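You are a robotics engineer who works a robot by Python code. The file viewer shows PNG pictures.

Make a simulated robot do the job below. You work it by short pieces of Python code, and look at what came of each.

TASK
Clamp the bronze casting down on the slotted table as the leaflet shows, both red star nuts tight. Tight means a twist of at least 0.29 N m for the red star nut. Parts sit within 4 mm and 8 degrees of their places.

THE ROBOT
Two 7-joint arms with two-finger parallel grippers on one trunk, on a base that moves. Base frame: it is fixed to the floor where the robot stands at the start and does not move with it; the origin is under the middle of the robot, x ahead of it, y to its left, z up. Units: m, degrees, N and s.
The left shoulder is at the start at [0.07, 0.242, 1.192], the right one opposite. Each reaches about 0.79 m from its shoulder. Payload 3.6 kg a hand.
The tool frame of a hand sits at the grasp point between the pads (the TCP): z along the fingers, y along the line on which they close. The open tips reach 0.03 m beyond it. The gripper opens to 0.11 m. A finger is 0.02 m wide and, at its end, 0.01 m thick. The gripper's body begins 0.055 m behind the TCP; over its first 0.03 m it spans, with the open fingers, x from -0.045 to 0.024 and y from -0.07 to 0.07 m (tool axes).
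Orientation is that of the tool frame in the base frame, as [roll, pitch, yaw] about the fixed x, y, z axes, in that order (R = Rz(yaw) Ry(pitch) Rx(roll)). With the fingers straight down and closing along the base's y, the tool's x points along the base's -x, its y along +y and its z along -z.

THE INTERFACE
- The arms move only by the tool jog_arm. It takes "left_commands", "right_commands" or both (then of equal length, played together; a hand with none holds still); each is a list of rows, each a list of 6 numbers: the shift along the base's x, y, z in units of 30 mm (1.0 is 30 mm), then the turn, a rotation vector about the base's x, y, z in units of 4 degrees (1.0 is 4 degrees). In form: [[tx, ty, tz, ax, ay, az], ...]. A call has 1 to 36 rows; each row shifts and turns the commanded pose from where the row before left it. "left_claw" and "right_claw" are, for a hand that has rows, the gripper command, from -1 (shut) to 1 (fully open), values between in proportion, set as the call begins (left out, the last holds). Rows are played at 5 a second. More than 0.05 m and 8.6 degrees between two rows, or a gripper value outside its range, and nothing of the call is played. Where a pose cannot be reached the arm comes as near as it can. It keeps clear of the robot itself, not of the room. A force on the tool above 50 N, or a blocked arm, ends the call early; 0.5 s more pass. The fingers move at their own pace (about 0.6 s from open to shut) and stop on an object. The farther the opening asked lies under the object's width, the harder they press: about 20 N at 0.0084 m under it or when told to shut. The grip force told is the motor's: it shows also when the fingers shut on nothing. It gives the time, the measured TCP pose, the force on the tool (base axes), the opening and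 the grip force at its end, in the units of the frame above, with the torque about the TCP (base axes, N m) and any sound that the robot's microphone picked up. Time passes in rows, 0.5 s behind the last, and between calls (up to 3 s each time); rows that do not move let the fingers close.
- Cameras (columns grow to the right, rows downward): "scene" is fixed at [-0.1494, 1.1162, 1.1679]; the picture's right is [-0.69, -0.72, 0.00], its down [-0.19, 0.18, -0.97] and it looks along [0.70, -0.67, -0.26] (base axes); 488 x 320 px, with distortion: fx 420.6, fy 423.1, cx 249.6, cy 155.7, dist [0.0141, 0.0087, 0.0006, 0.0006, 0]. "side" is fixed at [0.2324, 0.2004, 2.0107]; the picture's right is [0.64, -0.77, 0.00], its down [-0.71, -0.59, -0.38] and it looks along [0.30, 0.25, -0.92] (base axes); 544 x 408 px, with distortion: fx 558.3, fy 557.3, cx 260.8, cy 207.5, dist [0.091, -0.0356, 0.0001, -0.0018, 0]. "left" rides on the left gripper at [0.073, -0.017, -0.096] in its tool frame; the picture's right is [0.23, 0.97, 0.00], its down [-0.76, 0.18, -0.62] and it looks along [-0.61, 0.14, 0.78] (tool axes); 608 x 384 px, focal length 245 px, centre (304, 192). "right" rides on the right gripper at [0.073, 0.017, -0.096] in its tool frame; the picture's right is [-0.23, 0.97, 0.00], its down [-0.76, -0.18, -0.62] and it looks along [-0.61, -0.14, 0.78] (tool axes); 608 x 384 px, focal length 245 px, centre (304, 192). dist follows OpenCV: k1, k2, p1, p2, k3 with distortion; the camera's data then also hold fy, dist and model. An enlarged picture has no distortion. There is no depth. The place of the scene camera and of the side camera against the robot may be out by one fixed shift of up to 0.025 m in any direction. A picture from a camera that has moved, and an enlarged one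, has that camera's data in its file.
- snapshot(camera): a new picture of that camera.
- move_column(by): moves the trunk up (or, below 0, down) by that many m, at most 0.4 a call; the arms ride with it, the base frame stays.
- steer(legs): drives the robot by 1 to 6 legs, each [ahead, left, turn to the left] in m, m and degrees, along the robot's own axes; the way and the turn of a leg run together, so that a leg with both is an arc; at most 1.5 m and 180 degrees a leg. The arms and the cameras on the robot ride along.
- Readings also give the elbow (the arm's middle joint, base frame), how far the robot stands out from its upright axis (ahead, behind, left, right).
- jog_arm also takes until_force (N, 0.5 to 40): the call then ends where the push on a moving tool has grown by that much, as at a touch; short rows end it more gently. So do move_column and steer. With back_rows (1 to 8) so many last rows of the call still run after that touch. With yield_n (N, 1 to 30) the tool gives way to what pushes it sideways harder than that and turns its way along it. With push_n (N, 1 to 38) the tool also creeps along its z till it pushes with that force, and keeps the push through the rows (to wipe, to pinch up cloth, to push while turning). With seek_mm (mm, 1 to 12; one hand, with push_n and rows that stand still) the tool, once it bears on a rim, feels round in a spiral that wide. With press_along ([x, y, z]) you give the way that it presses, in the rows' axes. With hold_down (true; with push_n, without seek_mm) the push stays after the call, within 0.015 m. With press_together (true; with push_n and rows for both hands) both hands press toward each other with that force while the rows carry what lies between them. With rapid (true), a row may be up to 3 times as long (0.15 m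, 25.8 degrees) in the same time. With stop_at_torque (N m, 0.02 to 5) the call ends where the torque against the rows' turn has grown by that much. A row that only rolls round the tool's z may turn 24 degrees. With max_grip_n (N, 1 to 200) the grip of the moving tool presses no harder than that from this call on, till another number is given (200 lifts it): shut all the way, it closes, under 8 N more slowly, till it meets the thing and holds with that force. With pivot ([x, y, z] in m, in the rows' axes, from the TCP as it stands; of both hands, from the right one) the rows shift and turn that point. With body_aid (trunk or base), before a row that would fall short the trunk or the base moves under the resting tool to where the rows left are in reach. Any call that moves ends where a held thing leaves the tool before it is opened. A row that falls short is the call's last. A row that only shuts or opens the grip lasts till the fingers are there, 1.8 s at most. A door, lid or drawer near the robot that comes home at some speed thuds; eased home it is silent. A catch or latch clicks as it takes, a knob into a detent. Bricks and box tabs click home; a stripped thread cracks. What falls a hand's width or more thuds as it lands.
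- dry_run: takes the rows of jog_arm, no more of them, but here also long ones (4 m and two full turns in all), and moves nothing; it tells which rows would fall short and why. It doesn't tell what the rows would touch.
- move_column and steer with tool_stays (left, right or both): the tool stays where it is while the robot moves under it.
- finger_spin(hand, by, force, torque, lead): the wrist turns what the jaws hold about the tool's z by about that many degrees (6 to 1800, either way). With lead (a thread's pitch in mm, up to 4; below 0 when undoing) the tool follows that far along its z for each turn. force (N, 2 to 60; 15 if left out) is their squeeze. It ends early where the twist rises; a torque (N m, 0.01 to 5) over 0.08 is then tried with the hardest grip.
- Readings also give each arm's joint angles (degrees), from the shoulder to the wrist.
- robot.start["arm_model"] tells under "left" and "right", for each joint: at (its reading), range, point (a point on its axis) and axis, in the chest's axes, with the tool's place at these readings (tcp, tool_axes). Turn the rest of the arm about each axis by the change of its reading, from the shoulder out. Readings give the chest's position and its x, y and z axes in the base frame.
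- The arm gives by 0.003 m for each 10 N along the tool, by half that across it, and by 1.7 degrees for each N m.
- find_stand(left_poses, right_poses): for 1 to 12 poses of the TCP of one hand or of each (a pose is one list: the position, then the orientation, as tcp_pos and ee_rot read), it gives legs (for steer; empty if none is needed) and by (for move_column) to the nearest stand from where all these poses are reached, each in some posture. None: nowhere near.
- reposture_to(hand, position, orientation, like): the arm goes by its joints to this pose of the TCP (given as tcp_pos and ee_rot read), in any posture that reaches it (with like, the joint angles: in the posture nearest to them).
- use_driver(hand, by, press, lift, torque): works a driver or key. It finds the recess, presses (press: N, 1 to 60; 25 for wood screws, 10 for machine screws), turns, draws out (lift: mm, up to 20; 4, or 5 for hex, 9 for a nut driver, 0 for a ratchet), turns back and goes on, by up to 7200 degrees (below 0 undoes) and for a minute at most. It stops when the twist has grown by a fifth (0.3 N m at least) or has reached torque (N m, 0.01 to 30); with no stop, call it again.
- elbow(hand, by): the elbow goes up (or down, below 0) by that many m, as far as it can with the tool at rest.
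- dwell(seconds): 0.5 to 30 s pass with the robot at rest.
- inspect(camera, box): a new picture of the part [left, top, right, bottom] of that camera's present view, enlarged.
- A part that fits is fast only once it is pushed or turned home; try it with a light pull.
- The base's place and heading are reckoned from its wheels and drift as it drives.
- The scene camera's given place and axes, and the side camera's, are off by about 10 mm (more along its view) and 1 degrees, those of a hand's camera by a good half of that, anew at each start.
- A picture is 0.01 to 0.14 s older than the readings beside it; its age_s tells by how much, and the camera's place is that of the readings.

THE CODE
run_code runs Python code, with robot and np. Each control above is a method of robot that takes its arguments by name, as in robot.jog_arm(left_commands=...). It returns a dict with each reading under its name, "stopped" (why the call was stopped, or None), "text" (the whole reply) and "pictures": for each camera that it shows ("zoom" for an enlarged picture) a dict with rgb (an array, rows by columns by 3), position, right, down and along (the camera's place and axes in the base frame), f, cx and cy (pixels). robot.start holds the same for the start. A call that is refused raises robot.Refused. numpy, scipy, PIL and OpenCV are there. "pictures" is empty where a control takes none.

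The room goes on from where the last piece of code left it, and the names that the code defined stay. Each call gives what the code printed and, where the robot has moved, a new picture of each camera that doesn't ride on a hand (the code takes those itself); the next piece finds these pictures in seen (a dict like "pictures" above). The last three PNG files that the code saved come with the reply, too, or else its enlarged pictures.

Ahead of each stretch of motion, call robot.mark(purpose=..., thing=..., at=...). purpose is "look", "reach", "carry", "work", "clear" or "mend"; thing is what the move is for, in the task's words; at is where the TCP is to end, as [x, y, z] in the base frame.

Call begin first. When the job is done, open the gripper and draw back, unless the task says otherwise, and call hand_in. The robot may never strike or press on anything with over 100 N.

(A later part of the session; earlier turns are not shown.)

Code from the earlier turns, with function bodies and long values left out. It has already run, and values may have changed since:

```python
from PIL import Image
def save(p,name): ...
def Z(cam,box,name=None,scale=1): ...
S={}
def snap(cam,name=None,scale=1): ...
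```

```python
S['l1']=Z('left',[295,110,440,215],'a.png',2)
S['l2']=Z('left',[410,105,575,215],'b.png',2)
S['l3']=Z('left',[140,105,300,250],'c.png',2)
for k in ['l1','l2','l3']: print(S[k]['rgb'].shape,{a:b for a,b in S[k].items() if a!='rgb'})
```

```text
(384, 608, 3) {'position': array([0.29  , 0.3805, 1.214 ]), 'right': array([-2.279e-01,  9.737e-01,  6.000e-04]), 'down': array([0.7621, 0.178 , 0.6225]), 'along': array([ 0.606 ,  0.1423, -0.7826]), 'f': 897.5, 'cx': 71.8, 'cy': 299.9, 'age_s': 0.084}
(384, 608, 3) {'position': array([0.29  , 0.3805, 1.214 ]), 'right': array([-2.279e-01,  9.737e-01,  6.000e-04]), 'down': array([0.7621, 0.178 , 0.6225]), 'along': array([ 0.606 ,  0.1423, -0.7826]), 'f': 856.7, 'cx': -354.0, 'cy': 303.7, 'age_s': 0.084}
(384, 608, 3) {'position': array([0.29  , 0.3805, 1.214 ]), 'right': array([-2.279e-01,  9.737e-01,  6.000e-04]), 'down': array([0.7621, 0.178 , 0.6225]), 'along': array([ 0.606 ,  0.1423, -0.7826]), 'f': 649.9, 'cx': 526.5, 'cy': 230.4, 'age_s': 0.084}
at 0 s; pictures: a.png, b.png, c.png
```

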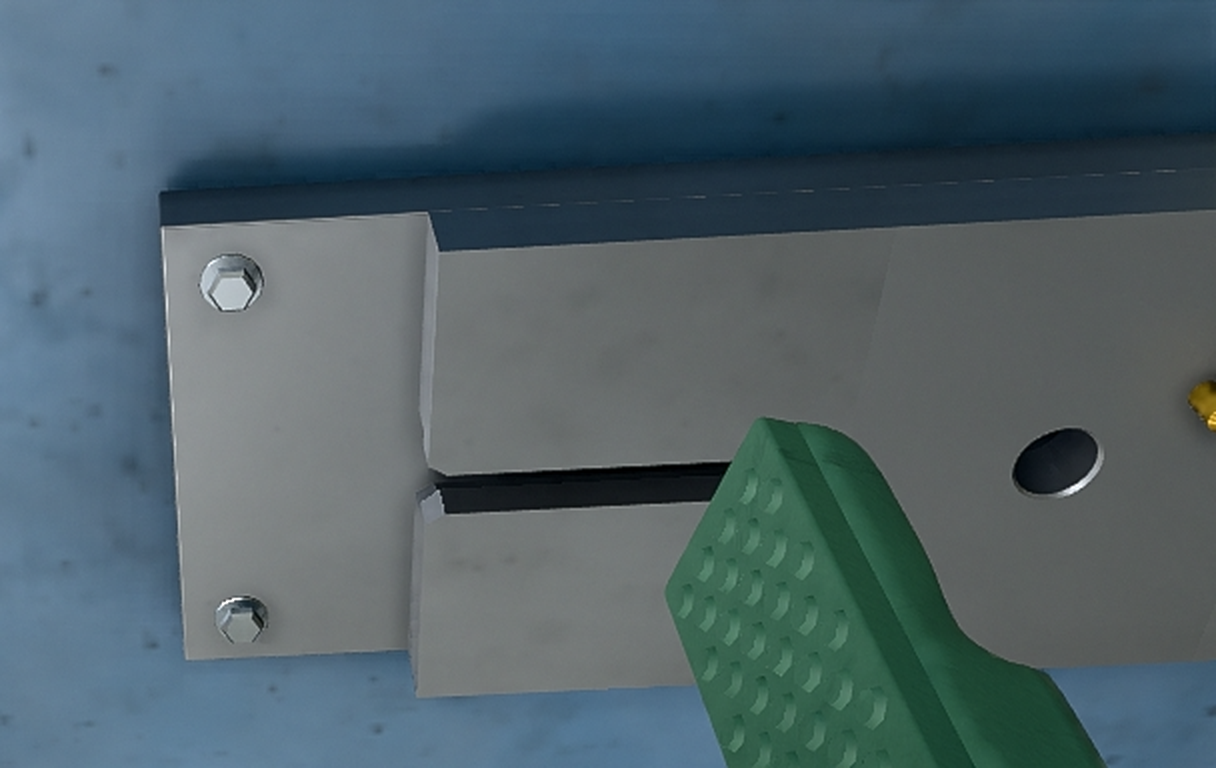

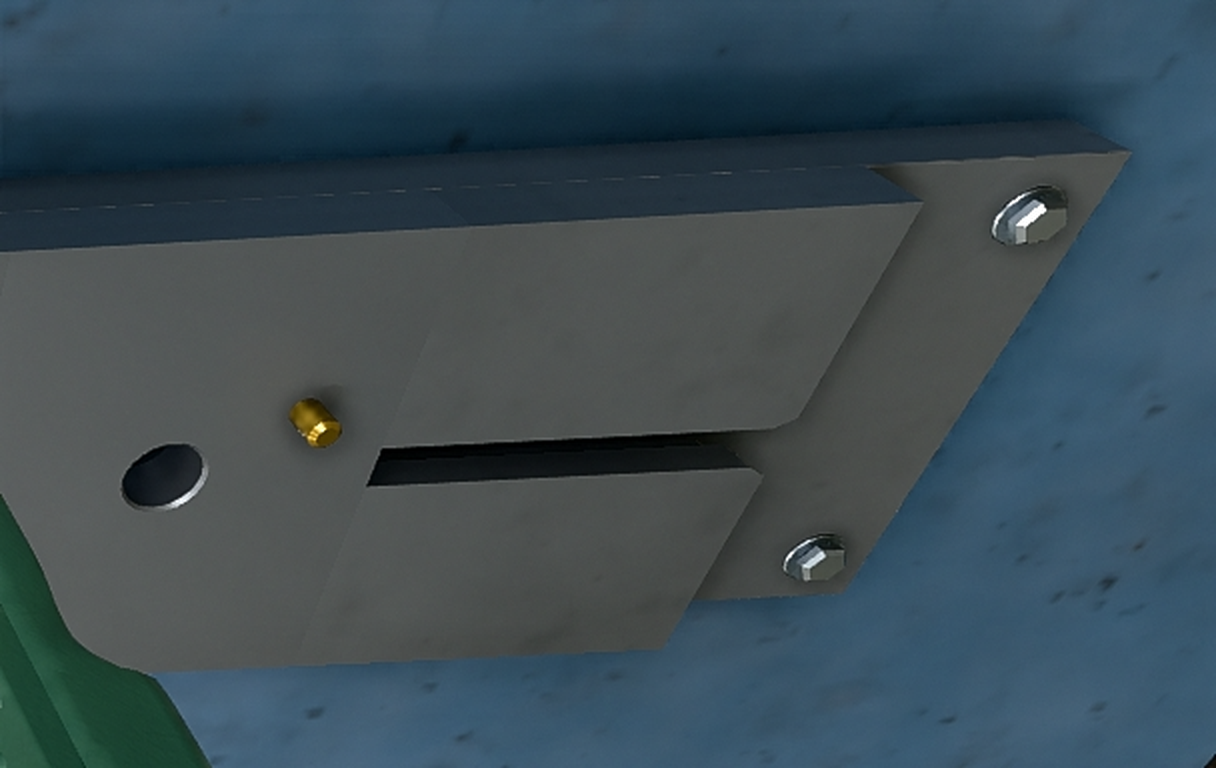

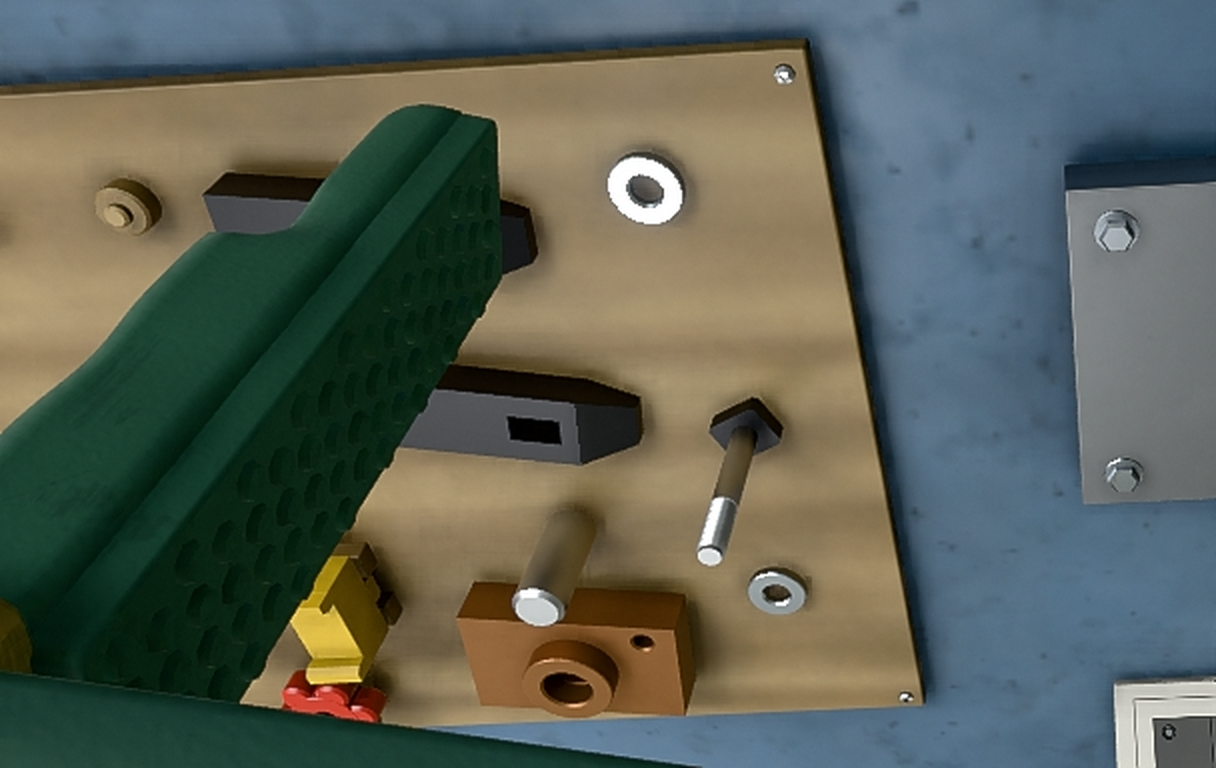

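```python
from scipy.spatial.transform import Rotation as Rot
from scipy.optimize import least_squares
import cv2
np.set_printoptions(precision=4,suppress=True,linewidth=160)
def camR(p):
    M=np.array([p['right'],p['down'],p['along']],float).T
    U,_,Vt=np.linalg.svd(M); return U@Vt
obs={
'bLn':[('s4',37,355),('c3',333,525),('l2',1131,151)],
'bLf':[('s4',182,108),('c3',46,419),('l2',843,593)],
'bRn':[('s4',932,716),('c3',942,106),('l1',162,227)],
'bRf':[('s4',1052,440),('l1',187,659)],
'tLn':[('s4',147,387),('c3',461,384),('l2',922,202)],
'tLf':[('s4',293,133),('c3',181,298),('l2',663,649)],
'tRn':[('c3',884,109),('l1',440,251)],
'tRf':[('s4',920,372),('c3',655,64),('l1',418,697)],
'hole':[('s4',534,380),('c3',576,190),('l1',1058,463),('l2',164.5,477.5)],
'sLn':[('s4',419,348),('c3',506,239),('l2',381,449)],
'sLf':[('s4',431,326),('c3',485,233),('l2',367,487)],
'sRn':[('s4',639,434),('c3',659,152)],
'sRf':[('s4',650,411),('c3',639,148)],
'brass':[('s4',449,383),('c3',567,198),('l2',326,434)],
'W1':[('s3',146,446),('c2',425,490),('l3',646,190)],
'W2':[('s1',331,246),('c1',294,450),('l3',777,593)],
'B1':[('s1',193,502),('c1',585,235),('l3',710,555)],
'B2':[('s3',994,370),('c2',438,102)],
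'pin':[('s1',660,484),('l3',538,607)],
'cLn':[('s1',534,282),('c1',369,348),('l3',674,628)],
'cLf':[('s1',657,67),('c1',213,316),('l3',685,716)],
'cRn':[('s1',926,495),('l3',458,617)],
'cRf':[('s1',1045,274),('l3',481,706)],
'boss':[('s1',801,258),('c1',391,259),('l3',567,686)],
'chole':[('s1',613,280),('c1',374,333),('l3',642,641)],
'scLn':[('c2',472,581),('l3',785,74)],
'N1':[('s2',516,638),('c2',393,210)],
'N2':[('s2',610,163),('c1',517,194)],
'S2tn':[('s3',764,384),('c2',393,314)],
'S2tf':[('s3',830,274),('c2',317,298)],
'S1tn':[('s3',737,733),('c2',646,334)],
'S1tf':[('s3',798,615),('c2',561,318)],
'S1kn':[('s3',412,548),('c2',517,395)],
'S1kf':[('s3',473,434),('c2',430,376)],
'S2kn':[('s3',457,190),('c2',239,369),('l3',577,404)],
'S2kf':[('s3',523,83),('c2',160,353),('l3',582,463)],
}
names=list(obs); cams=['s','c','l']
def cam_of(k,cp):
    p=S[k]; i=cams.index(k[0]); d=cp[6*i:6*i+6]
    return np.array(p['position'])+d[:3], Rot.from_rotvec(d[3:]).as_matrix()@camR(p), p
def prj(k,X,cp):
    c,R,p=cam_of(k,cp); q=R.T@(X-c); return 2*np.array([p['f']*q[0]/q[2]+p['cx'],p['f']*q[1]/q[2]+p['cy']])
def ray(k,u,v,cp):
    c,R,p=cam_of(k,cp); d=R@np.array([(u/2-p['cx'])/p['f'],(v/2-p['cy'])/p['f'],1]); return c,d/np.linalg.norm(d)
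def tri(ob,cp):
    A=np.zeros((3,3));b=np.zeros(3)
    for k,u,v in ob:
        c,d=ray(k,u,v,cp); M=np.eye(3)-np.outer(d,d); A+=M;b+=M@c
    return np.linalg.solve(A,b)
cp=np.zeros(18)
X0=np.array([tri(obs[n],cp) for n in names])
groups=[['bLn','bLf','bRn','bRf'],['tLn','tLf','tRn','tRf','hole','sLn','sLf','sRn','sRf'],['W1','W2'],['B1','B2'],['cLn','cLf','cRn','cRf','chole'],['N1','N2'],['S2tn','S2tf','S1tn','S1tf','S1kn','S1kf','S2kn','S2kf']]
def res(x):
    cp=x[:18];X=x[18:].reshape(-1,3); r=[]
    for n,P in zip(names,X):
        for k,u,v in obs[n]: r+=list((prj(k,P,cp)-[u,v])/1.2)
    for i,(sp,sr) in enumerate([(0.015,0.012),(0.015,0.012),(0.004,0.007)]):
        r+=list(cp[6*i:6*i+3]/sp)+list(cp[6*i+3:6*i+6]/sr)
    for g in groups:
        z=np.array([X[names.index(n)][2] for n in g]); r+=list((z-z.mean())/0.0002)
    return np.array(r)
sol=least_squares(res,np.r_[cp,X0.ravel()],loss='soft_l1',x_scale=0.01)
cp=sol.x[:18];X=dict(zip(names,sol.x[18:].reshape(-1,3)))
print(cp.reshape(3,6), sol.cost)
for n in names: print(n,X[n],[np.round(prj(k,X[n],cp)-[u,v],1).tolist() for k,u,v in obs[n]])
```

```text
[[ 0.0172 -0.0061 -0.0064 -0.0023  0.0024 -0.007 ]
 [-0.0017  0.0041 -0.0039 -0.0035  0.0021 -0.0107]
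 [-0.0007  0.0001  0.0007  0.0045 -0.004   0.0056]] 19.06461247822892
bLn [0.355  0.8636 0.8174] [[-0.7, -0.1], [-0.0, -0.2], [-0.2, -0.1]]
bLf [0.488  0.9037 0.8173] [[0.9, -0.0], [0.2, 0.2], [0.4, 0.1]]
bRn [0.485  0.4338 0.8174] [[0.1, -2.0], [-0.2, 0.2], [-0.3, -0.7]]
bRf [0.6181 0.4741 0.8173] [[-0.6, 0.2], [-0.3, 0.3]]
tLn [0.3737 0.8017 0.8376] [[-0.2, 0.5], [-0.5, -0.2], [-0.2, -0.1]]
tLf [0.5072 0.8421 0.8376] [[-0.2, 0.0], [-0.3, -0.2], [-0.2, -0.3]]
tRn [0.4662 0.4959 0.8375] [[0.7, -1.1], [0.3, 0.2]]
tRf [0.5999 0.5362 0.8376] [[-0.2, 0.3], [-1.5, -1.1], [-0.2, -0.4]]
hole [0.4867 0.669  0.8376] [[-0.3, -0.1], [0.6, 0.9], [-0.2, 0.6], [0.1, -0.1]]
sLn [0.4655 0.72   0.8375] [[0.4, -0.2], [1.0, -0.1], [0.6, 0.4]]
sLf [0.4768 0.7235 0.8376] [[0.1, -0.4], [-0.3, -0.0], [-0.1, -0.5]]
sRn [0.4973 0.6143 0.8376] [[0.2, 0.3], [-0.3, 0.5]]
sRf [0.5084 0.6178 0.8376] [[0.2, 0.9], [-0.9, 0.1]]
brass [0.4593 0.6928 0.8493] [[-0.5, -0.3], [1.3, 0.8], [-0.1, 0.6]]
W1 [0.5202 0.2956 0.8122] [[0.2, -0.7], [0.5, -0.1], [0.2, -0.7]]
W2 [0.7024 0.3588 0.8122] [[-0.0, 0.2], [-0.1, 0.1], [0.0, 0.6]]
B1 [0.6159 0.3381 0.8833] [[-0.0, 0.2], [-0.4, -0.4], [0.0, -0.2]]
B2 [0.6301 0.1605 0.8834] [[0.0, -0.1], [0.1, 0.3]]
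pin [0.6864 0.272  0.856 ] [[0.2, 0.5], [0.9, 0.7]]
cLn [0.7158 0.3193 0.8295] [[-0.2, 0.3], [-0.2, 0.7], [-0.4, 1.2]]
cLf [0.771  0.3274 0.8295] [[0.0, 0.3], [-0.5, -0.8], [0.1, -0.6]]
cRn [0.7287 0.2308 0.8295] [[-0.1, -0.4], [-0.6, -0.7]]
cRf [0.7839 0.2388 0.8296] [[0.4, -0.1], [0.7, -1.9]]
boss [0.7501 0.2789 0.8408] [[0.1, 0.2], [0.2, 0.3], [0.4, 1.6]]
chole [0.7266 0.307  0.8295] [[0.1, -0.2], [1.1, -0.2], [0.9, 0.6]]
scLn [0.4702 0.3366 0.8085] [[-0.2, -0.1], [-0.1, -0.3]]
N1 [0.6813 0.1197 0.8314] [[0.1, 0.1], [-0.2, 0.4]]
N2 [0.8078 0.1721 0.8313] [[-0.1, -0.3], [0.3, -0.3]]
S2tn [0.6155 0.1966 0.8237] [[0.1, -0.7], [1.1, 0.8]]
S2tf [0.6452 0.1994 0.8237] [[0.0, 0.6], [-0.8, -0.1]]
S1tn [0.5485 0.1568 0.8237] [[-0.0, -0.1], [0.2, -0.3]]
S1tf [0.5779 0.1612 0.8237] [[-0.1, 0.1], [-0.1, -0.5]]
S1kn [0.5363 0.2354 0.8236] [[-0.1, 0.3], [-0.3, -0.6]]
S1kf [0.5653 0.24   0.8237] [[0.1, 0.3], [-0.5, 0.4]]
S2kn [0.6083 0.276  0.8238] [[-0.1, -1.4], [0.1, 1.3], [-2.1, -1.3]]
S2kf [0.6378 0.279  0.8236] [[-0.2, 0.4], [0.0, -0.6], [0.2, 0.9]]
at 0 s; pictures: none, as the robot has not moved
```

```python
ps=[Z('side',[200,110,290,178]) for i in range(4)]
img=np.mean([p['rgb'].astype(float) for p in ps],0).astype(np.uint8)
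src=np.float32([[137,118],[99,361],[1012,433],[948,672]])/2-0.5
k=3.0
dst=np.float32([[-225,-70],[-225,70],[225,-70],[225,70]])*k+np.float32([720,260])-0.5
H=cv2.getPerspectiveTransform(src,dst)
w=cv2.warpPerspective(img,H,(1440,520),flags=cv2.INTER_CUBIC)
w=np.clip((w/255.)**0.7*255,0,255).astype(np.uint8)
for m in range(-220,221,10):
    x=int(720+m*k); cv2.line(w,(x,480),(x,490 if m%50 else 500),(255,0,0),1)
    if m%50==0: cv2.putText(w,str(m),(x-15,515),0,0.45,(255,0,0),1)
Image.fromarray(w).save('a.png')
Z('side',[155,45,200,79],'b.png',2)
S['c4']=Z('scene',[95,225,175,278],None)
Image.fromarray(np.clip((S['c4']['rgb']/255.)**0.5*255,0,255).astype(np.uint8)).resize((976,642),Image.LANCZOS).save('c.png')
```

```text
at 0 s; pictures: a.png, b.png, c.png
```

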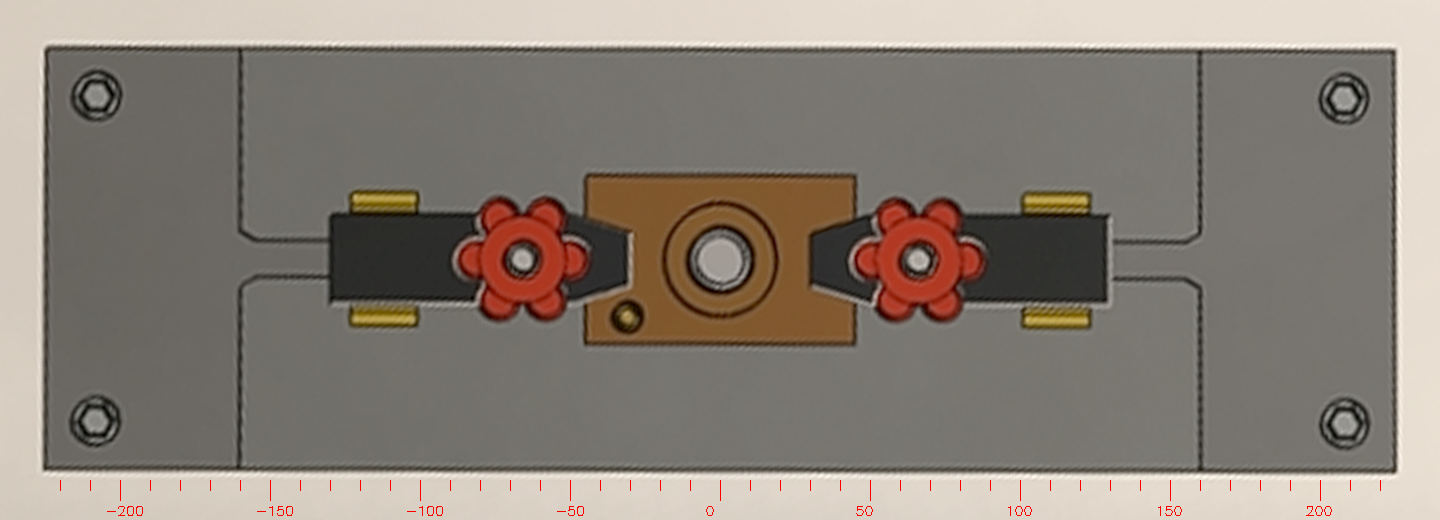

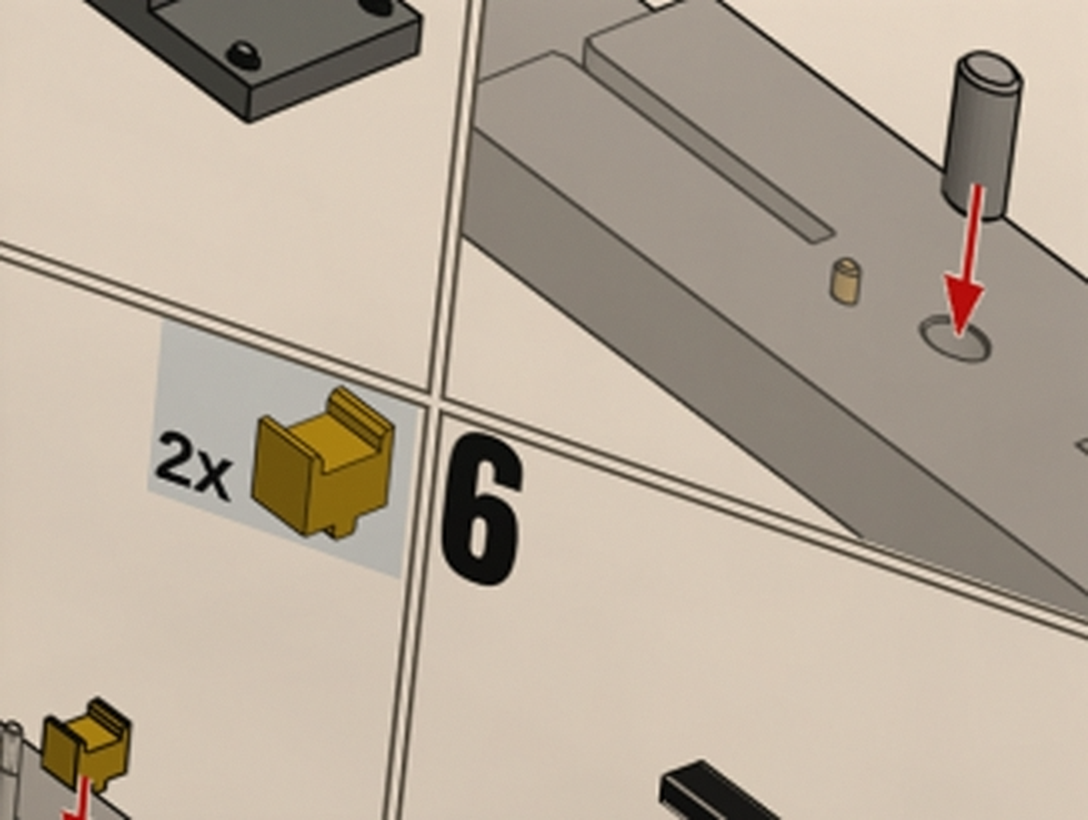

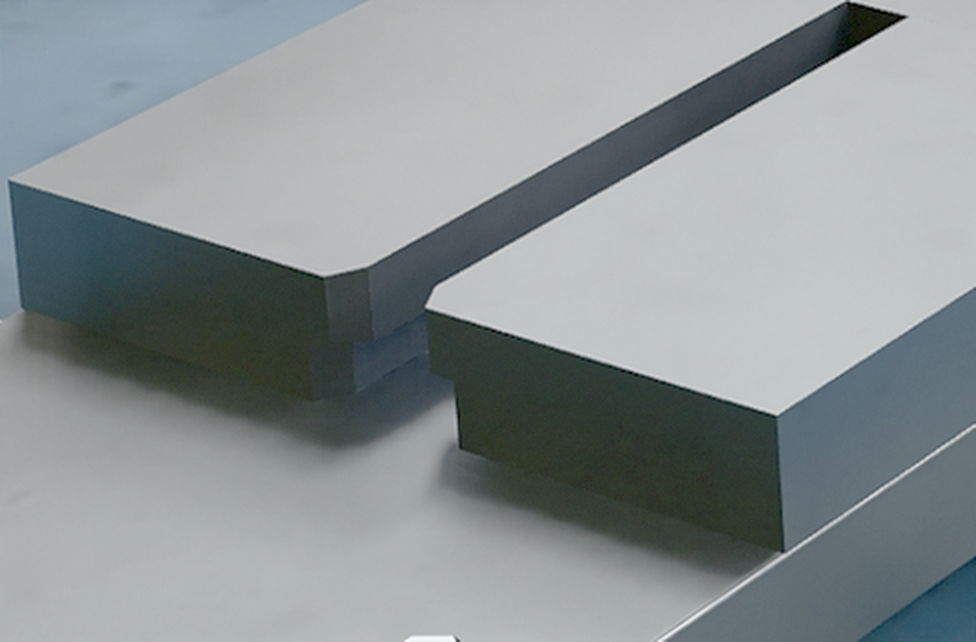

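```python
d=(X['bLn']-X['bRn']+X['bLf']-X['bRf'])/2; TH=np.degrees(np.arctan2(-d[0],d[1])); print(TH)
O=X['hole'].copy(); O[2]=0
RT=Rot.from_euler('z',TH,degrees=True).as_matrix()
def toT(P): return RT.T@(np.array(P)-O)
def onz(k,u,v,z):
    c,d=ray(k,u,v,cp); return c+d*(z-c[2])/d[2]
def T(k,u,v,z): return np.round(toT(onz(k,u,v,z))*1000,1)
for n in names: print(n,np.round(toT(X[n])*1000,1))
print('slot top', [T('c4',u,v,0.8376) for u,v in [(326,277),(368,267),(426,308),(435,288),(9,180),(778,415)]])
print('slot bot', [T('c4',u,v,0.8174) for u,v in [(313,401),(355,391),(461,449),(22,308),(783,551)]])
def height(k,u,v,P):
    c,d=ray(k,u,v,cp); t=((P-c)[:2]@d[:2])/(d[:2]@d[:2]); return (c+t*d)[2]
print('lip bottom',height('c4',372,341,onz('c4',368,267,0.8376)),height('c4',430,374,onz('c4',426,308,0.8376)))
print('board z',height('c1',370,424,X['cLn']),height('c1',214,391,X['cLf']))
print('B1 head',[T('s1',u,v,0.8155) for u,v in [(103,573),(108,566),(206,564),(211,570),(218,647),(212,655),(114,657),(108,651)]])
print('B2 head',[T('s3',u,v,0.8155) for u,v in [(880,402),(888,394),(981,430),(975,485),(966,493),(879,476),(874,468)]])
print('pin',[T('s1',u,v,0.854) for u,v in [(609,488),(708,488)]])
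print('bolt',[T('s1',u,v,0.86) for u,v in [(154,545),(205,548)]])
print('washer',[T('s1',u,v,0.812) for u,v in [(272,246),(391,246),(302,246),(360,246)]])
print('boss',[T('s1',u,v,0.8408) for u,v in [(709,258),(893,258),(747,258),(856,258)]])
print('hole',[T('s4',u,v,0.8376) for u,v in [(510,380),(558,380)]])
print('strap2 slot',[T('s3',u,v,0.8237) for u,v in [(527,132),(599,177),(576,217),(503,171)]])
print('strap1 slot',[T('s3',u,v,0.8237) for u,v in [(481,486),(556,527),(533,571),(457,528)]])
S['s5']=Z('side',[385,232,460,288],'a.png',2)
S['c5']=Z('scene',[245,130,326,183],'b.png',2)
S['s6']=Z('side',[295,232,385,300],'c.png',2)
```

```text
16.837406694469816
bLn [-69.7 224.4 817.4]
bLf [ 69.2 224.2 817.3]
bRn [ -69.8 -224.6  817.4]
bRf [  69.3 -224.6  817.3]
tLn [-69.7 159.8 837.6]
tLf [ 69.8 159.8 837.6]
tRn [ -69.8 -159.8  837.5]
tRf [  69.8 -159.8  837.6]
hole [  0.    0.  837.6]
sLn [ -5.5  55.  837.5]
sLf [  6.3  55.  837.6]
sRn [ -5.7 -55.4 837.6]
sRf [  5.9 -55.3 837.6]
brass [-19.4  30.7 849.3]
W1 [ -76.1 -367.1  812.2]
W2 [ 116.6 -359.4  812.2]
B1 [  27.8 -354.1  883.3]
B2 [ -10.1 -528.2  883.4]
pin [  76.1 -437.8  856. ]
cLn [ 118.  -401.   829.5]
cLf [ 173.2 -409.3  829.5]
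cRn [ 104.7 -489.5  829.5]
cRf [ 159.8 -497.8  829.6]
boss [ 139.1 -449.6  840.8]
chole [ 124.8 -416.   829.5]
scLn [-112.1 -313.3  808.5]
N1 [  27.1 -582.1  831.4]
N2 [ 163.3 -568.6  831.3]
S2tn [ -13.6 -489.4  823.7]
S2tf [  15.7 -495.3  823.7]
S1tn [ -89.2 -508.1  823.7]
S1tf [ -59.8 -512.4  823.7]
S1kn [ -78.1 -429.4  823.6]
S1kf [ -49.1 -433.4  823.7]
S2kn [   2.6 -411.3  823.8]
S2kf [  31.6 -417.   823.6]
slot top [array([  9. , 160.3, 837.6]), array([  6.1, 155.4, 837.6]), array([ -9.2, 160.3, 837.6]), array([ -6.2, 155.5, 837.6]), array([ 69.5, 160.4, 837.6]), array([-69.6, 160.1, 837.6])]
slot bot [array([ 14. , 159.7, 817.4]), array([ 11. , 154.8, 817.4]), array([-13.1, 159.7, 817.4]), array([ 70. , 159.9, 817.4]), array([-68.5, 159.3, 817.4])]
lip bottom 0.8265256129346541 0.8278517287386221
board z 0.8082321366169742 0.8075316631274764
B1 head [array([  30.2, -340.4,  815.5]), array([  32. , -340.9,  815.5]), array([  40. , -359.2,  815.5]), array([  39.2, -360.6,  815.5]), array([  24.4, -367.6,  815.5]), array([  22.3, -367. ,  815.5]), array([  14.3, -348.8,  815.5]), array([  15.1, -347.2,  815.5])]
B2 head [array([  -5.3, -515.5,  815.5]), array([  -2.9, -516.6,  815.5]), array([  -2.8, -538.3,  815.5]), array([ -15.2, -540.7,  815.5]), array([ -17.7, -539.4,  815.5]), array([ -21.4, -520.4,  815.5]), array([ -20.1, -518.8,  815.5])]
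pin [array([  72.3, -428.7,  854. ]), array([  79.8, -446.9,  854. ])]
bolt [array([  24.7, -349.4,  860. ]), array([  27.9, -358.9,  860. ])]
washer [array([ 112., -348.,  812.]), array([ 121.5, -371. ,  812. ]), array([ 114.4, -353.8,  812. ]), array([ 119., -365.,  812.])]
boss [array([ 132. , -432.2,  840.8]), array([ 146.3, -467. ,  840.8]), array([ 134.9, -439.4,  840.8]), array([ 143.4, -460. ,  840.8])]
hole [array([ -4.1,   9.9, 837.6]), array([  4.1, -10.2, 837.6])]
strap2 slot [array([  21.1, -421.6,  823.7]), array([  17.4, -440.1,  823.7]), array([   6.6, -438.4,  823.7]), array([  10.4, -419.6,  823.7])]
strap1 slot [array([ -59.3, -438.8,  823.7]), array([ -61.6, -457.1,  823.7]), array([ -72.8, -455.6,  823.7]), array([ -70.1, -437. ,  823.7])]
at 0 s; pictures: a.png, b.png, c.png
```

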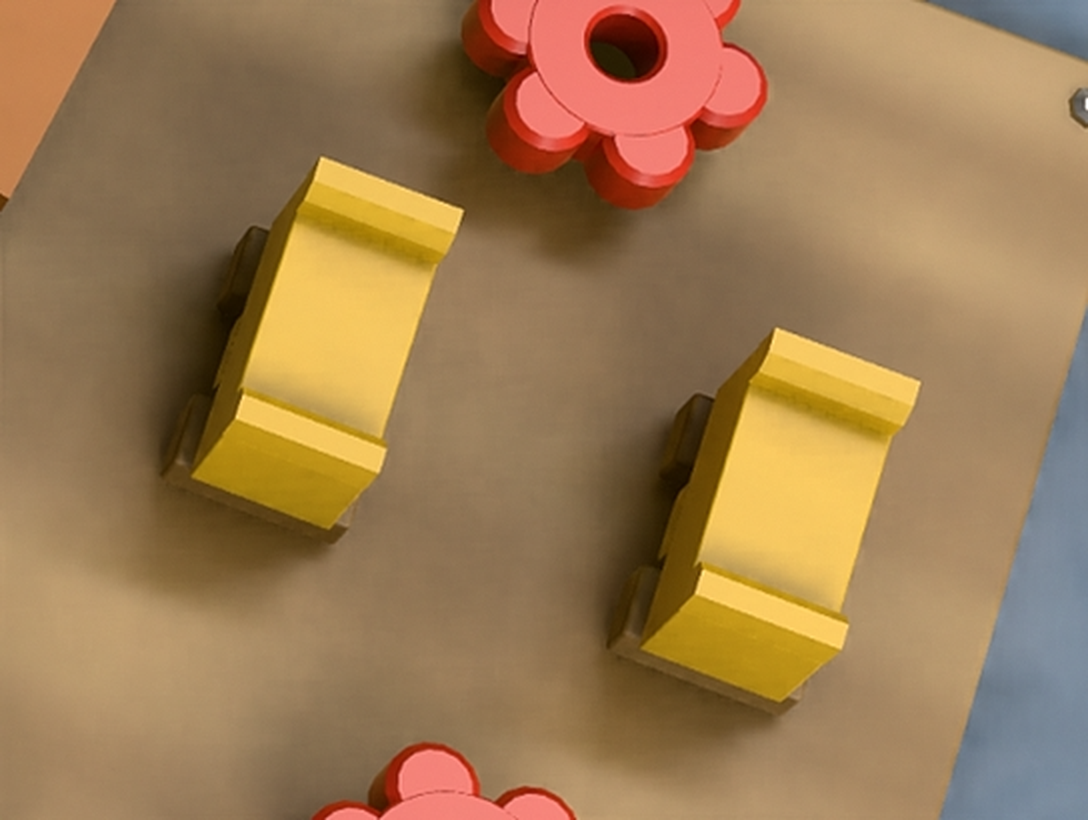

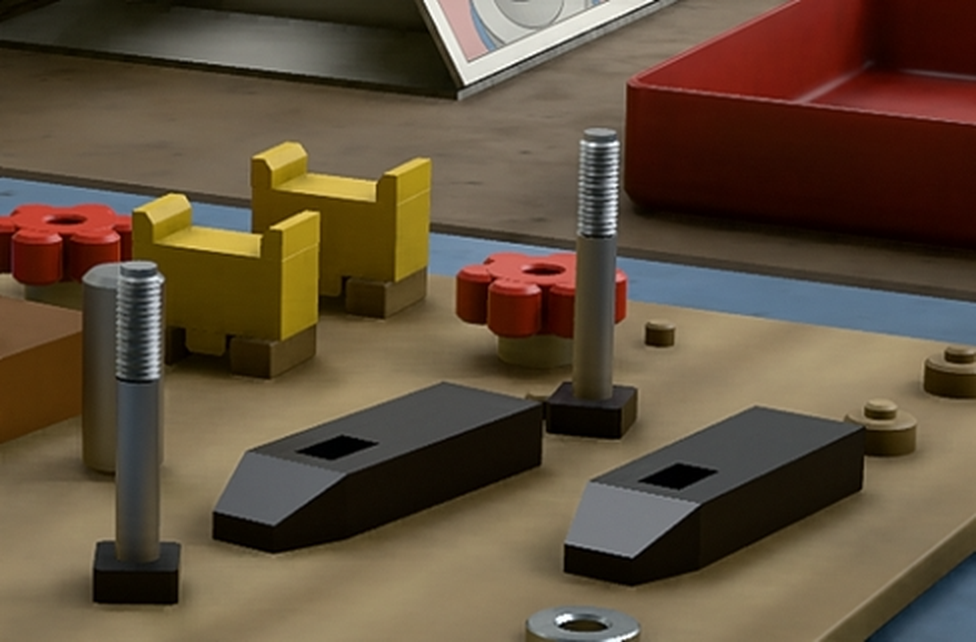

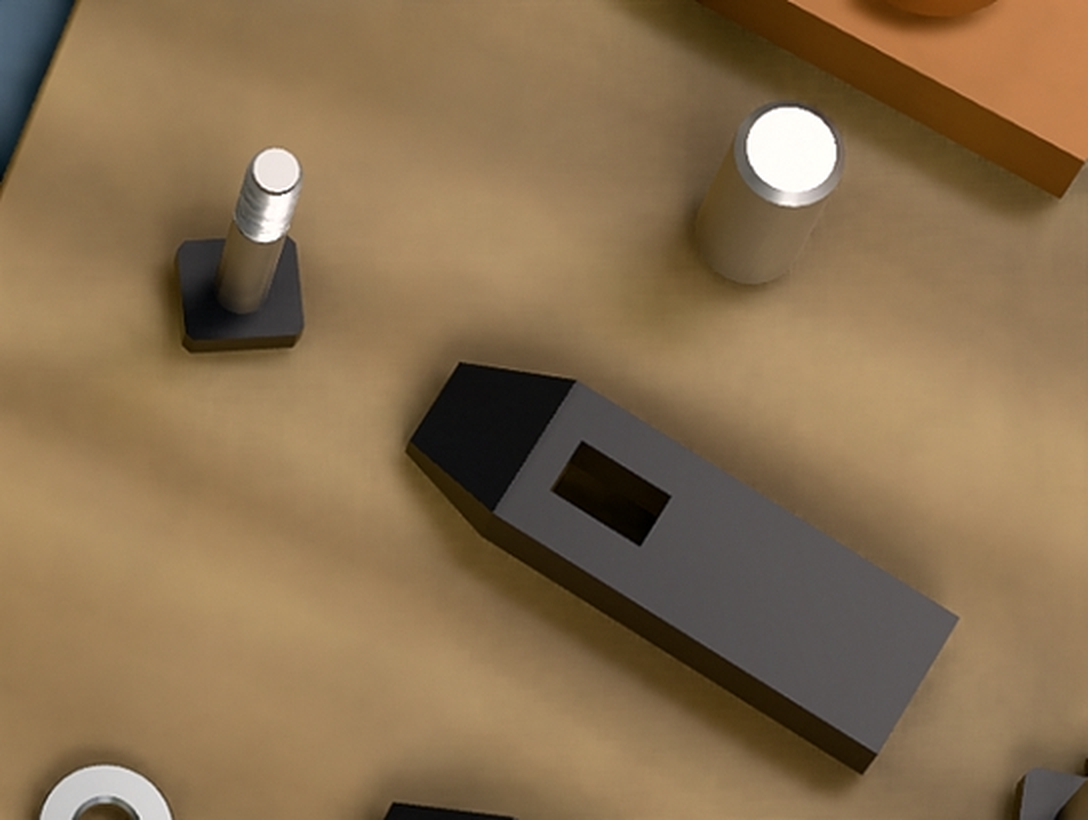

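```python
for n,ob in {'H1nl':[('s5',237,419),('c5',282,231)],'H1nr':[('s5',381,472),('c5',319,211)],'H1fl':[('s5',320,157),('c5',132,209)],
 'H2nl':[('s5',697,594),('c5',397,177)],'H2nr':[('s5',843,649),('c5',431,158)],'H2fl':[('s5',777,328),('c5',251,157)],
 'H1b':[('s5',191,476),('c5',281,342)],'H2b':[('s5',641,649),('c5',396,283)]}.items():
    X[n]=tri(ob,cp); obs[n]=ob; print(n,np.round(toT(X[n])*1000,1))
# bench edge
print('edge',T('s4',0,578,0.7975),T('s4',220,668,0.7975), T('l0',0,200,0.7975),T('l0',1216,122,0.7975))
print('legs',T('l0',885,65,0.0),T('l0',392,100,0.0))
print('leaflet foot',T('l0',632,467,0.7975),T('l0',975,453,0.7975))
def fromT(u,v,z): return O+RT@np.array([u,v,z])/1000
def pose(u,v,z,yaw): return list(fromT(u,v,z))+[180,0,(180+TH+yaw+180)%360-180]
key=[(76,-438,865,0),(139,-450,842,-8),(-10,-528,880,11),(110,-610,855,0),(163,-569,850,0),(0,185,890,0),(0,112,875,0),(0,90,895,90),(-68,-470,842,-98),(0,66,915,0)]
P=[pose(*k) for k in key]
for h in ['left','right']:
    try:
        r=robot.find_stand(**{h+'_poses':P}); print(h,r['text'])
    except Exception as e: print(h,e)
```

```text
H1nl [  77.7 -529.6  847.2]
H1nr [  77.7 -551.4  847.9]
H1fl [ 121.3 -529.   848. ]
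H2nl [  77.6 -599.6  847.2]
H2nr [  77.4 -621.3  848. ]
H2fl [ 121.4 -599.3  847.7]
H1b [  77.6 -529.5  817.6]
H2b [  77.4 -599.6  817.6]
edge [-167.3  194.3  797.5] [-166.7   81.6  797.5] [-165.5 -731.2  797.5] [-166.3  243.6  797.5]
legs [-115.9  356.8    0. ] [-113.7 -691.3    0. ]
leaflet foot [ 198.3 -214.3  797.5] [199.2 209.2 797.5]
left legs: [[0.3, 0.15, 0.0], [0.0, 0.0, -15.0]]
by: 0.0
right legs: [[0.15, 0.525, 0.0], [0.0, 0.0, 30.0]]
by: -0.1
at 0 s; pictures: scene, side
```

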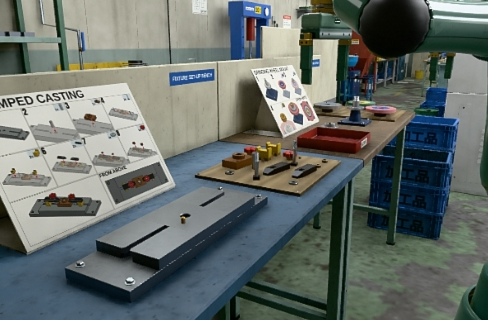

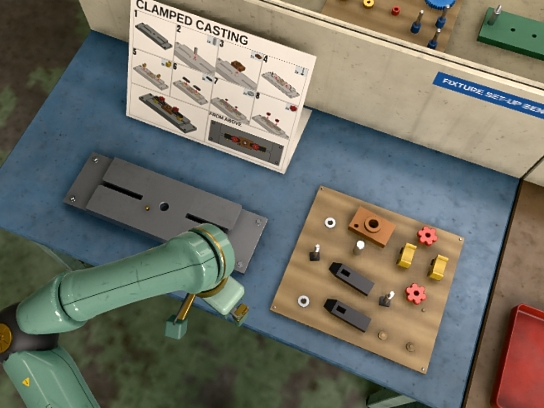

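```python
S['c6']=Z('scene',[200,130,488,320],'a.png',2)
S['s7']=Z('side',[0,200,280,408],'b.png',2)
S['c7']=Z('scene',[280,0,488,136],'c.png',2)
```

```text
at 0 s; pictures: a.png, b.png, c.png
```

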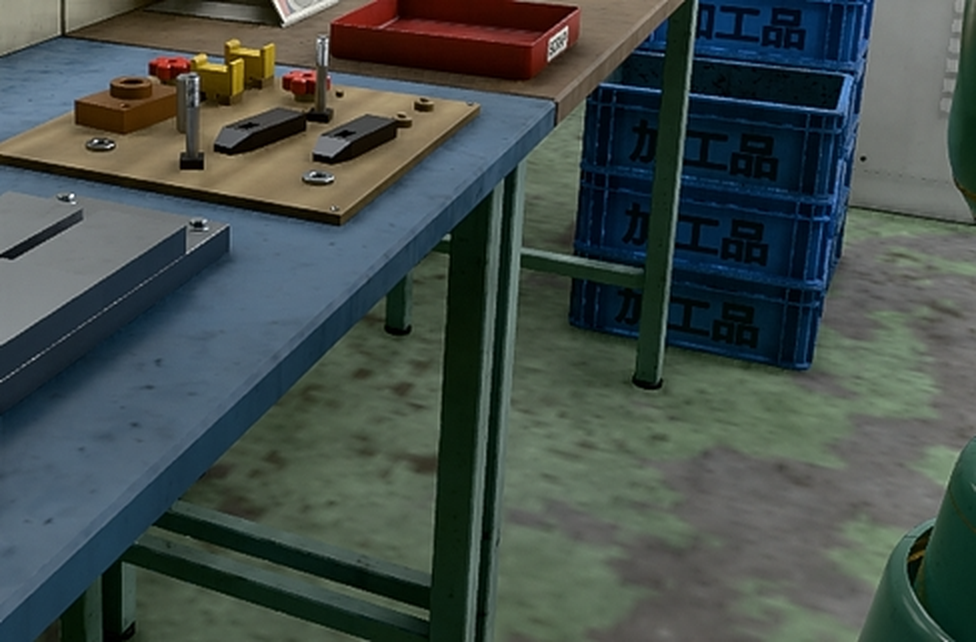

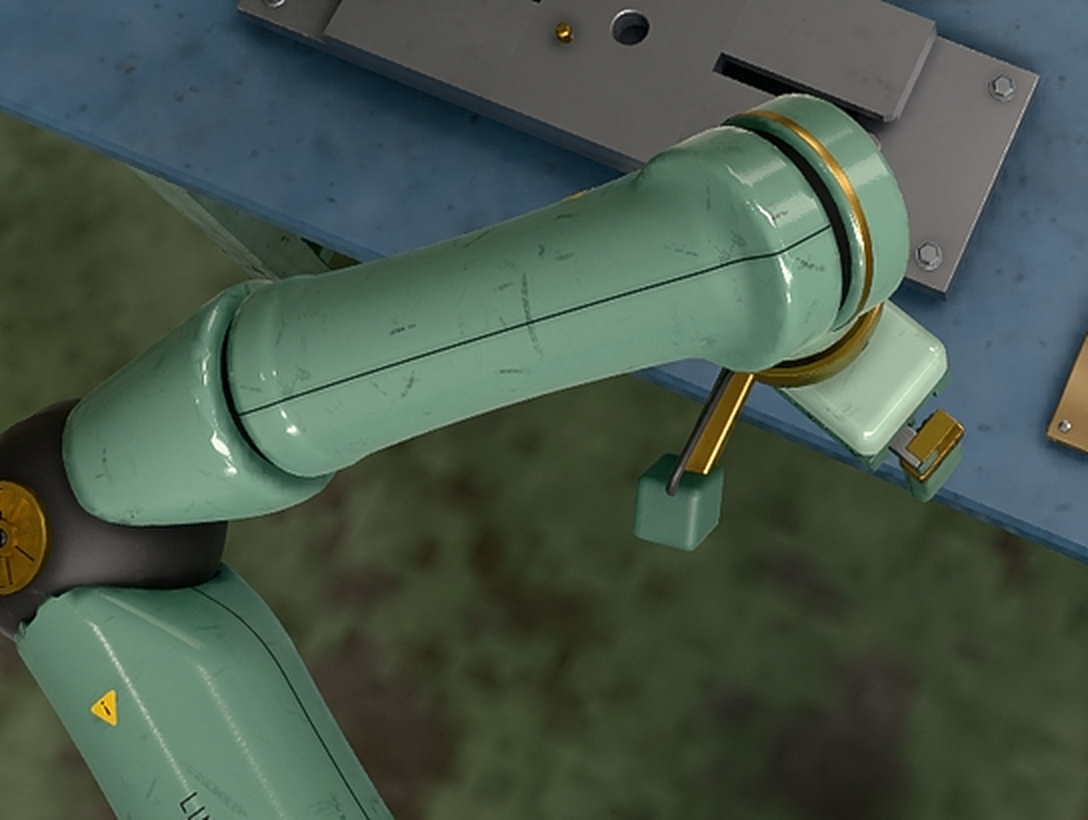

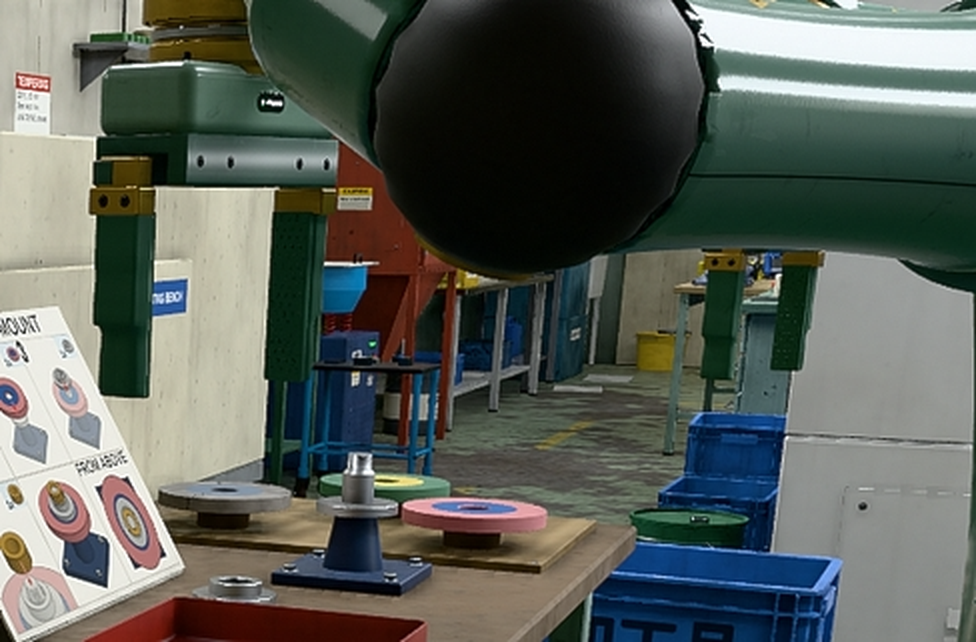

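```python
for u,v in [(960,10),(948,130),(975,215),(975,440),(932,520),(893,555),(860,640)]:
    c,d=ray('c6',u,v,cp); print((u,v),[np.round(c+d*(y-c[1])/d[1],3) for y in (0.1,0,-0.1)], 'dist to axis',abs(np.cross(d[:2],c[:2]))/np.linalg.norm(d[:2]))
AM=robot.start['arm_model']
def rotm(a,t):
    K=np.array([[0,-a[2],a[1]],[a[2],0,-a[0]],[-a[1],a[0],0]]); return np.eye(3)+np.sin(t)*K+(1-np.cos(t))*K@K
class Arm:
    def __init__(s,h):
        m=AM[h]; s.at=np.array(m['at']); s.lo,s.hi=np.array(m['range']).T; s.pt=np.array(m['point']); s.ax=np.array(m['axis']); s.ax/=np.linalg.norm(s.ax,axis=1)[:,None]
        s.tcp=np.array(m['tcp']); s.R=np.array(m['tool_axes']).T
    def fk(s,q,J=False):
        R=np.eye(3);t=np.zeros(3);A=[];Pp=[]
        for i in range(7):
            A.append(R@s.ax[i]);Pp.append(R@s.pt[i]+t)
            Ri=rotm(s.ax[i],np.radians(q[i]-s.at[i])); t=t+R@(s.pt[i]-Ri@s.pt[i]); R=R@Ri
        p=R@s.tcp+t; Rt=R@s.R
        if J:
            A=np.array(A);Pp=np.array(Pp); return p,Rt,np.vstack([np.cross(A,p-Pp).T,A.T]),Pp
        return p,Rt
    def ik(s,p,R,q,n=60,center=0.0):
        q=np.array(q,float)
        for i in range(n):
            pc,Rc,J,Pp=s.fk(q,True); e=np.r_[p-pc,0.3*Rot.from_matrix(R@Rc.T).as_rotvec()]; J=J.copy(); J[3:]*=0.3
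            if np.linalg.norm(e)<1e-4: break
            dq=J.T@np.linalg.solve(J@J.T+1e-4*np.eye(6),e); m=np.abs(dq).max()
            if m>0.2: dq*=0.2/m
            q=np.clip(q+np.degrees(dq),s.lo+1,s.hi-1)
        return q,np.linalg.norm(e)
ARM={h:Arm(h) for h in ['left','right']}
for h in ARM:
    a=ARM[h]; C=np.array(robot.start['chest axes']).T; p,R=a.fk(a.at); print(h,C@p+robot.start['chest position'],(C@R).round(2).tolist())
    print(np.linalg.norm(a.pt[3]-a.pt[1]),np.linalg.norm(a.pt[5]-a.pt[3]),np.linalg.norm(a.tcp-a.pt[5]))
    for e in [2,10,20,30,40]:
        q=a.at.copy(); q[3]=e; Pp=a.fk(q,True)[3]; print(e,np.linalg.norm(Pp[5]-Pp[1]))
```

```text
(960, 10) [array([0.142, 0.1  , 0.973]), array([0.171, 0.   , 0.954]), array([ 0.2  , -0.1  ,  0.935])] dist to axis 0.16425775734562456
(948, 130) [array([0.139, 0.1  , 0.891]), array([0.167, 0.   , 0.864]), array([ 0.195, -0.1  ,  0.838])] dist to axis 0.1606440739244075
(975, 215) [array([0.115, 0.1  , 0.837]), array([0.141, 0.   , 0.805]), array([ 0.167, -0.1  ,  0.773])] dist to axis 0.13605639047199997
(975, 440) [array([0.093, 0.1  , 0.679]), array([0.117, 0.   , 0.631]), array([ 0.141, -0.1  ,  0.584])] dist to axis 0.11366393200620775
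(932, 520) [array([0.111, 0.1  , 0.609]), array([0.137, 0.   , 0.554]), array([ 0.163, -0.1  ,  0.5  ])] dist to axis 0.13279405118960821
(893, 555) [array([0.133, 0.1  , 0.571]), array([0.161, 0.   , 0.512]), array([ 0.189, -0.1  ,  0.454])] dist to axis 0.15482670214608293
(860, 640) [array([0.146, 0.1  , 0.492]), array([0.176, 0.   , 0.427]), array([ 0.205, -0.1  ,  0.361])] dist to axis 0.16852286415933748
left [0.3632 0.396  1.1187] [[-1.0, -0.0, -0.0], [-0.0, 1.0, 0.0], [0.0, 0.0, -1.0]]
0.3132818698871673 0.2894250507471667 0.18998552576446448
2 0.6008014824612652
10 0.6026780996217757
20 0.6009016263089084
30 0.5945591947664925
40 0.5836993109821706
right [ 0.4157 -0.3304  1.0808] [[-1.0, 0.0, 0.0], [0.0, 1.0, 0.0], [-0.0, 0.0, -1.0]]
0.31337437674449387 0.2895004490497381 0.18999963157859018
2 0.6009730487849616
10 0.6028465101259013
20 0.6010649479133598
30 0.5947161930529578
40 0.5838488001100569
at 0 s; pictures: none, as the robot has not moved
```

```python
ST=dict(robot.start)
def Rof(e): return Rot.from_euler('xyz',e,degrees=True)
def Ryaw(yaw): return Rot.from_euler('xyz',[180,0,180+TH+yaw],degrees=True)
def dry(keys,shift=np.zeros(3)):
    p=np.array(ST['left_tcp_pos']); R=Rof(ST['left_ee_rot']); rows=[]
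    for u,v,z,yaw in keys:
        p2=fromT(u,v,z)-shift; R2=Ryaw(yaw)
        rows.append(list((p2-p)/0.03)+list((R2*R.inv()).as_rotvec(degrees=True)/4)); p,R=p2,R2
    r=robot.dry_run(left_commands=rows); return r
sh=np.array([0.205,0.08,0])
print(toT(np.array([0.0052,-0.0026,0])+sh), toT(np.array([0.071,0.2415,0])+sh))
r=dry([(76,-438,930,0),(76,-438,865,0),(76,-438,960,0),(0,0,960,0),(0,0,875,0),(0,0,950,0),(139,-450,950,-8),(139,-450,842,-8),(139,-450,950,-8),(0,0,950,0),(28,-354,950,24),(28,-354,880,24),(28,-354,990,24),(0,180,980,0),(0,180,890,0),(0,66,890,0)],sh); print(r['text']); print(r.keys())
r=dry([(99,-610,950,0),(99,-610,855,0),(99,-610,950,0),(0,112,960,0),(0,112,875,0),(163,-569,940,0),(163,-569,845,0),(-76,-367,930,0),(-76,-367,838,0),(117,-359,838,0)],sh); print(r['text'])
r=dry([(-68,-470,930,-98),(-68,-470,842,-98),(-68,-470,950,-98),(0,-200,950,0),(0,90,950,90),(0,90,895,90),(8,-450,950,79),(8,-450,842,79),(8,-450,950,79),(0,-90,950,90),(0,-90,895,90)],sh); print(r['text'])
Rt=Rof(ST['left_ee_rot']).as_matrix(); pt=np.array(ST['left_tcp_pos'])
for k,y in [('l3',-0.055),('l1',0.055)]:
    for x in (0.01,-0.01): print(k,prj(k,pt+Rt@np.array([x,y,0.03]),np.zeros(18)))
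print(Rt.T@(S['l1']['position']-pt), Rt.T@camR(S['l1']))
```

```text
[-0.436  -0.4861  0.    ] [-0.3023 -0.2716  0.    ]
every row is in reach
dict_keys(['stopped', 'text', 'every row is in reach', 'pictures'])
every row is in reach
left hand would fall short: row 7, 8, 9, 10 (row 7: joint 2, 7 at its end (1 is at the shoulder); short by 0.093 m and 2.0 degrees; another posture of the arm reaches the last pose; with body_aid the robot looks for a place from which the rows are in reach)
l3 [535.7417  96.5073]
l3 [538.7048 265.9315]
l1 [816.7846 384.6733]
l1 [714.7222 573.753 ]
[ 0.073  -0.0163 -0.0957] [[ 0.2245 -0.7638 -0.6051]
 [ 0.9745  0.1743  0.1416]
 [-0.0027 -0.6215  0.7834]]
at 0 s; pictures: scene, side
```

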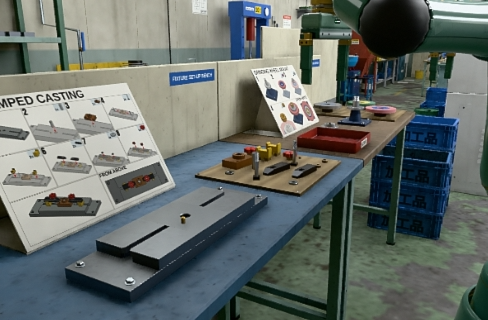

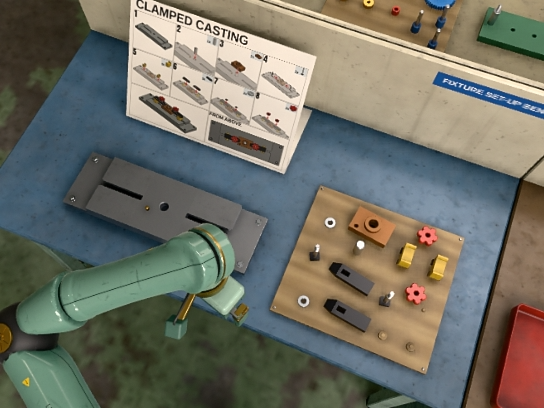

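```python
r=dry([(8,-450,950,-101),(8,-450,842,-101),(8,-450,950,-101),(0,-90,950,-90),(0,-90,895,-90),(0,-90,950,-90),(-68,-470,930,-98),(-68,-470,842,-98),(-68,-470,950,-98),(0,-200,950,0),(0,90,950,90),(0,90,895,90)],sh); print(r['text'])
S['f1']=Z('left',[150,110,251,174],'a.png',2)
S['f2']=Z('left',[345,150,446,214],'b.png',2)
S['c8']=Z('scene',[300,40,386,97],'c.png',2)
```

```text
every row is in reach
at 0 s; pictures: scene, side, a.png, b.png, c.png
```

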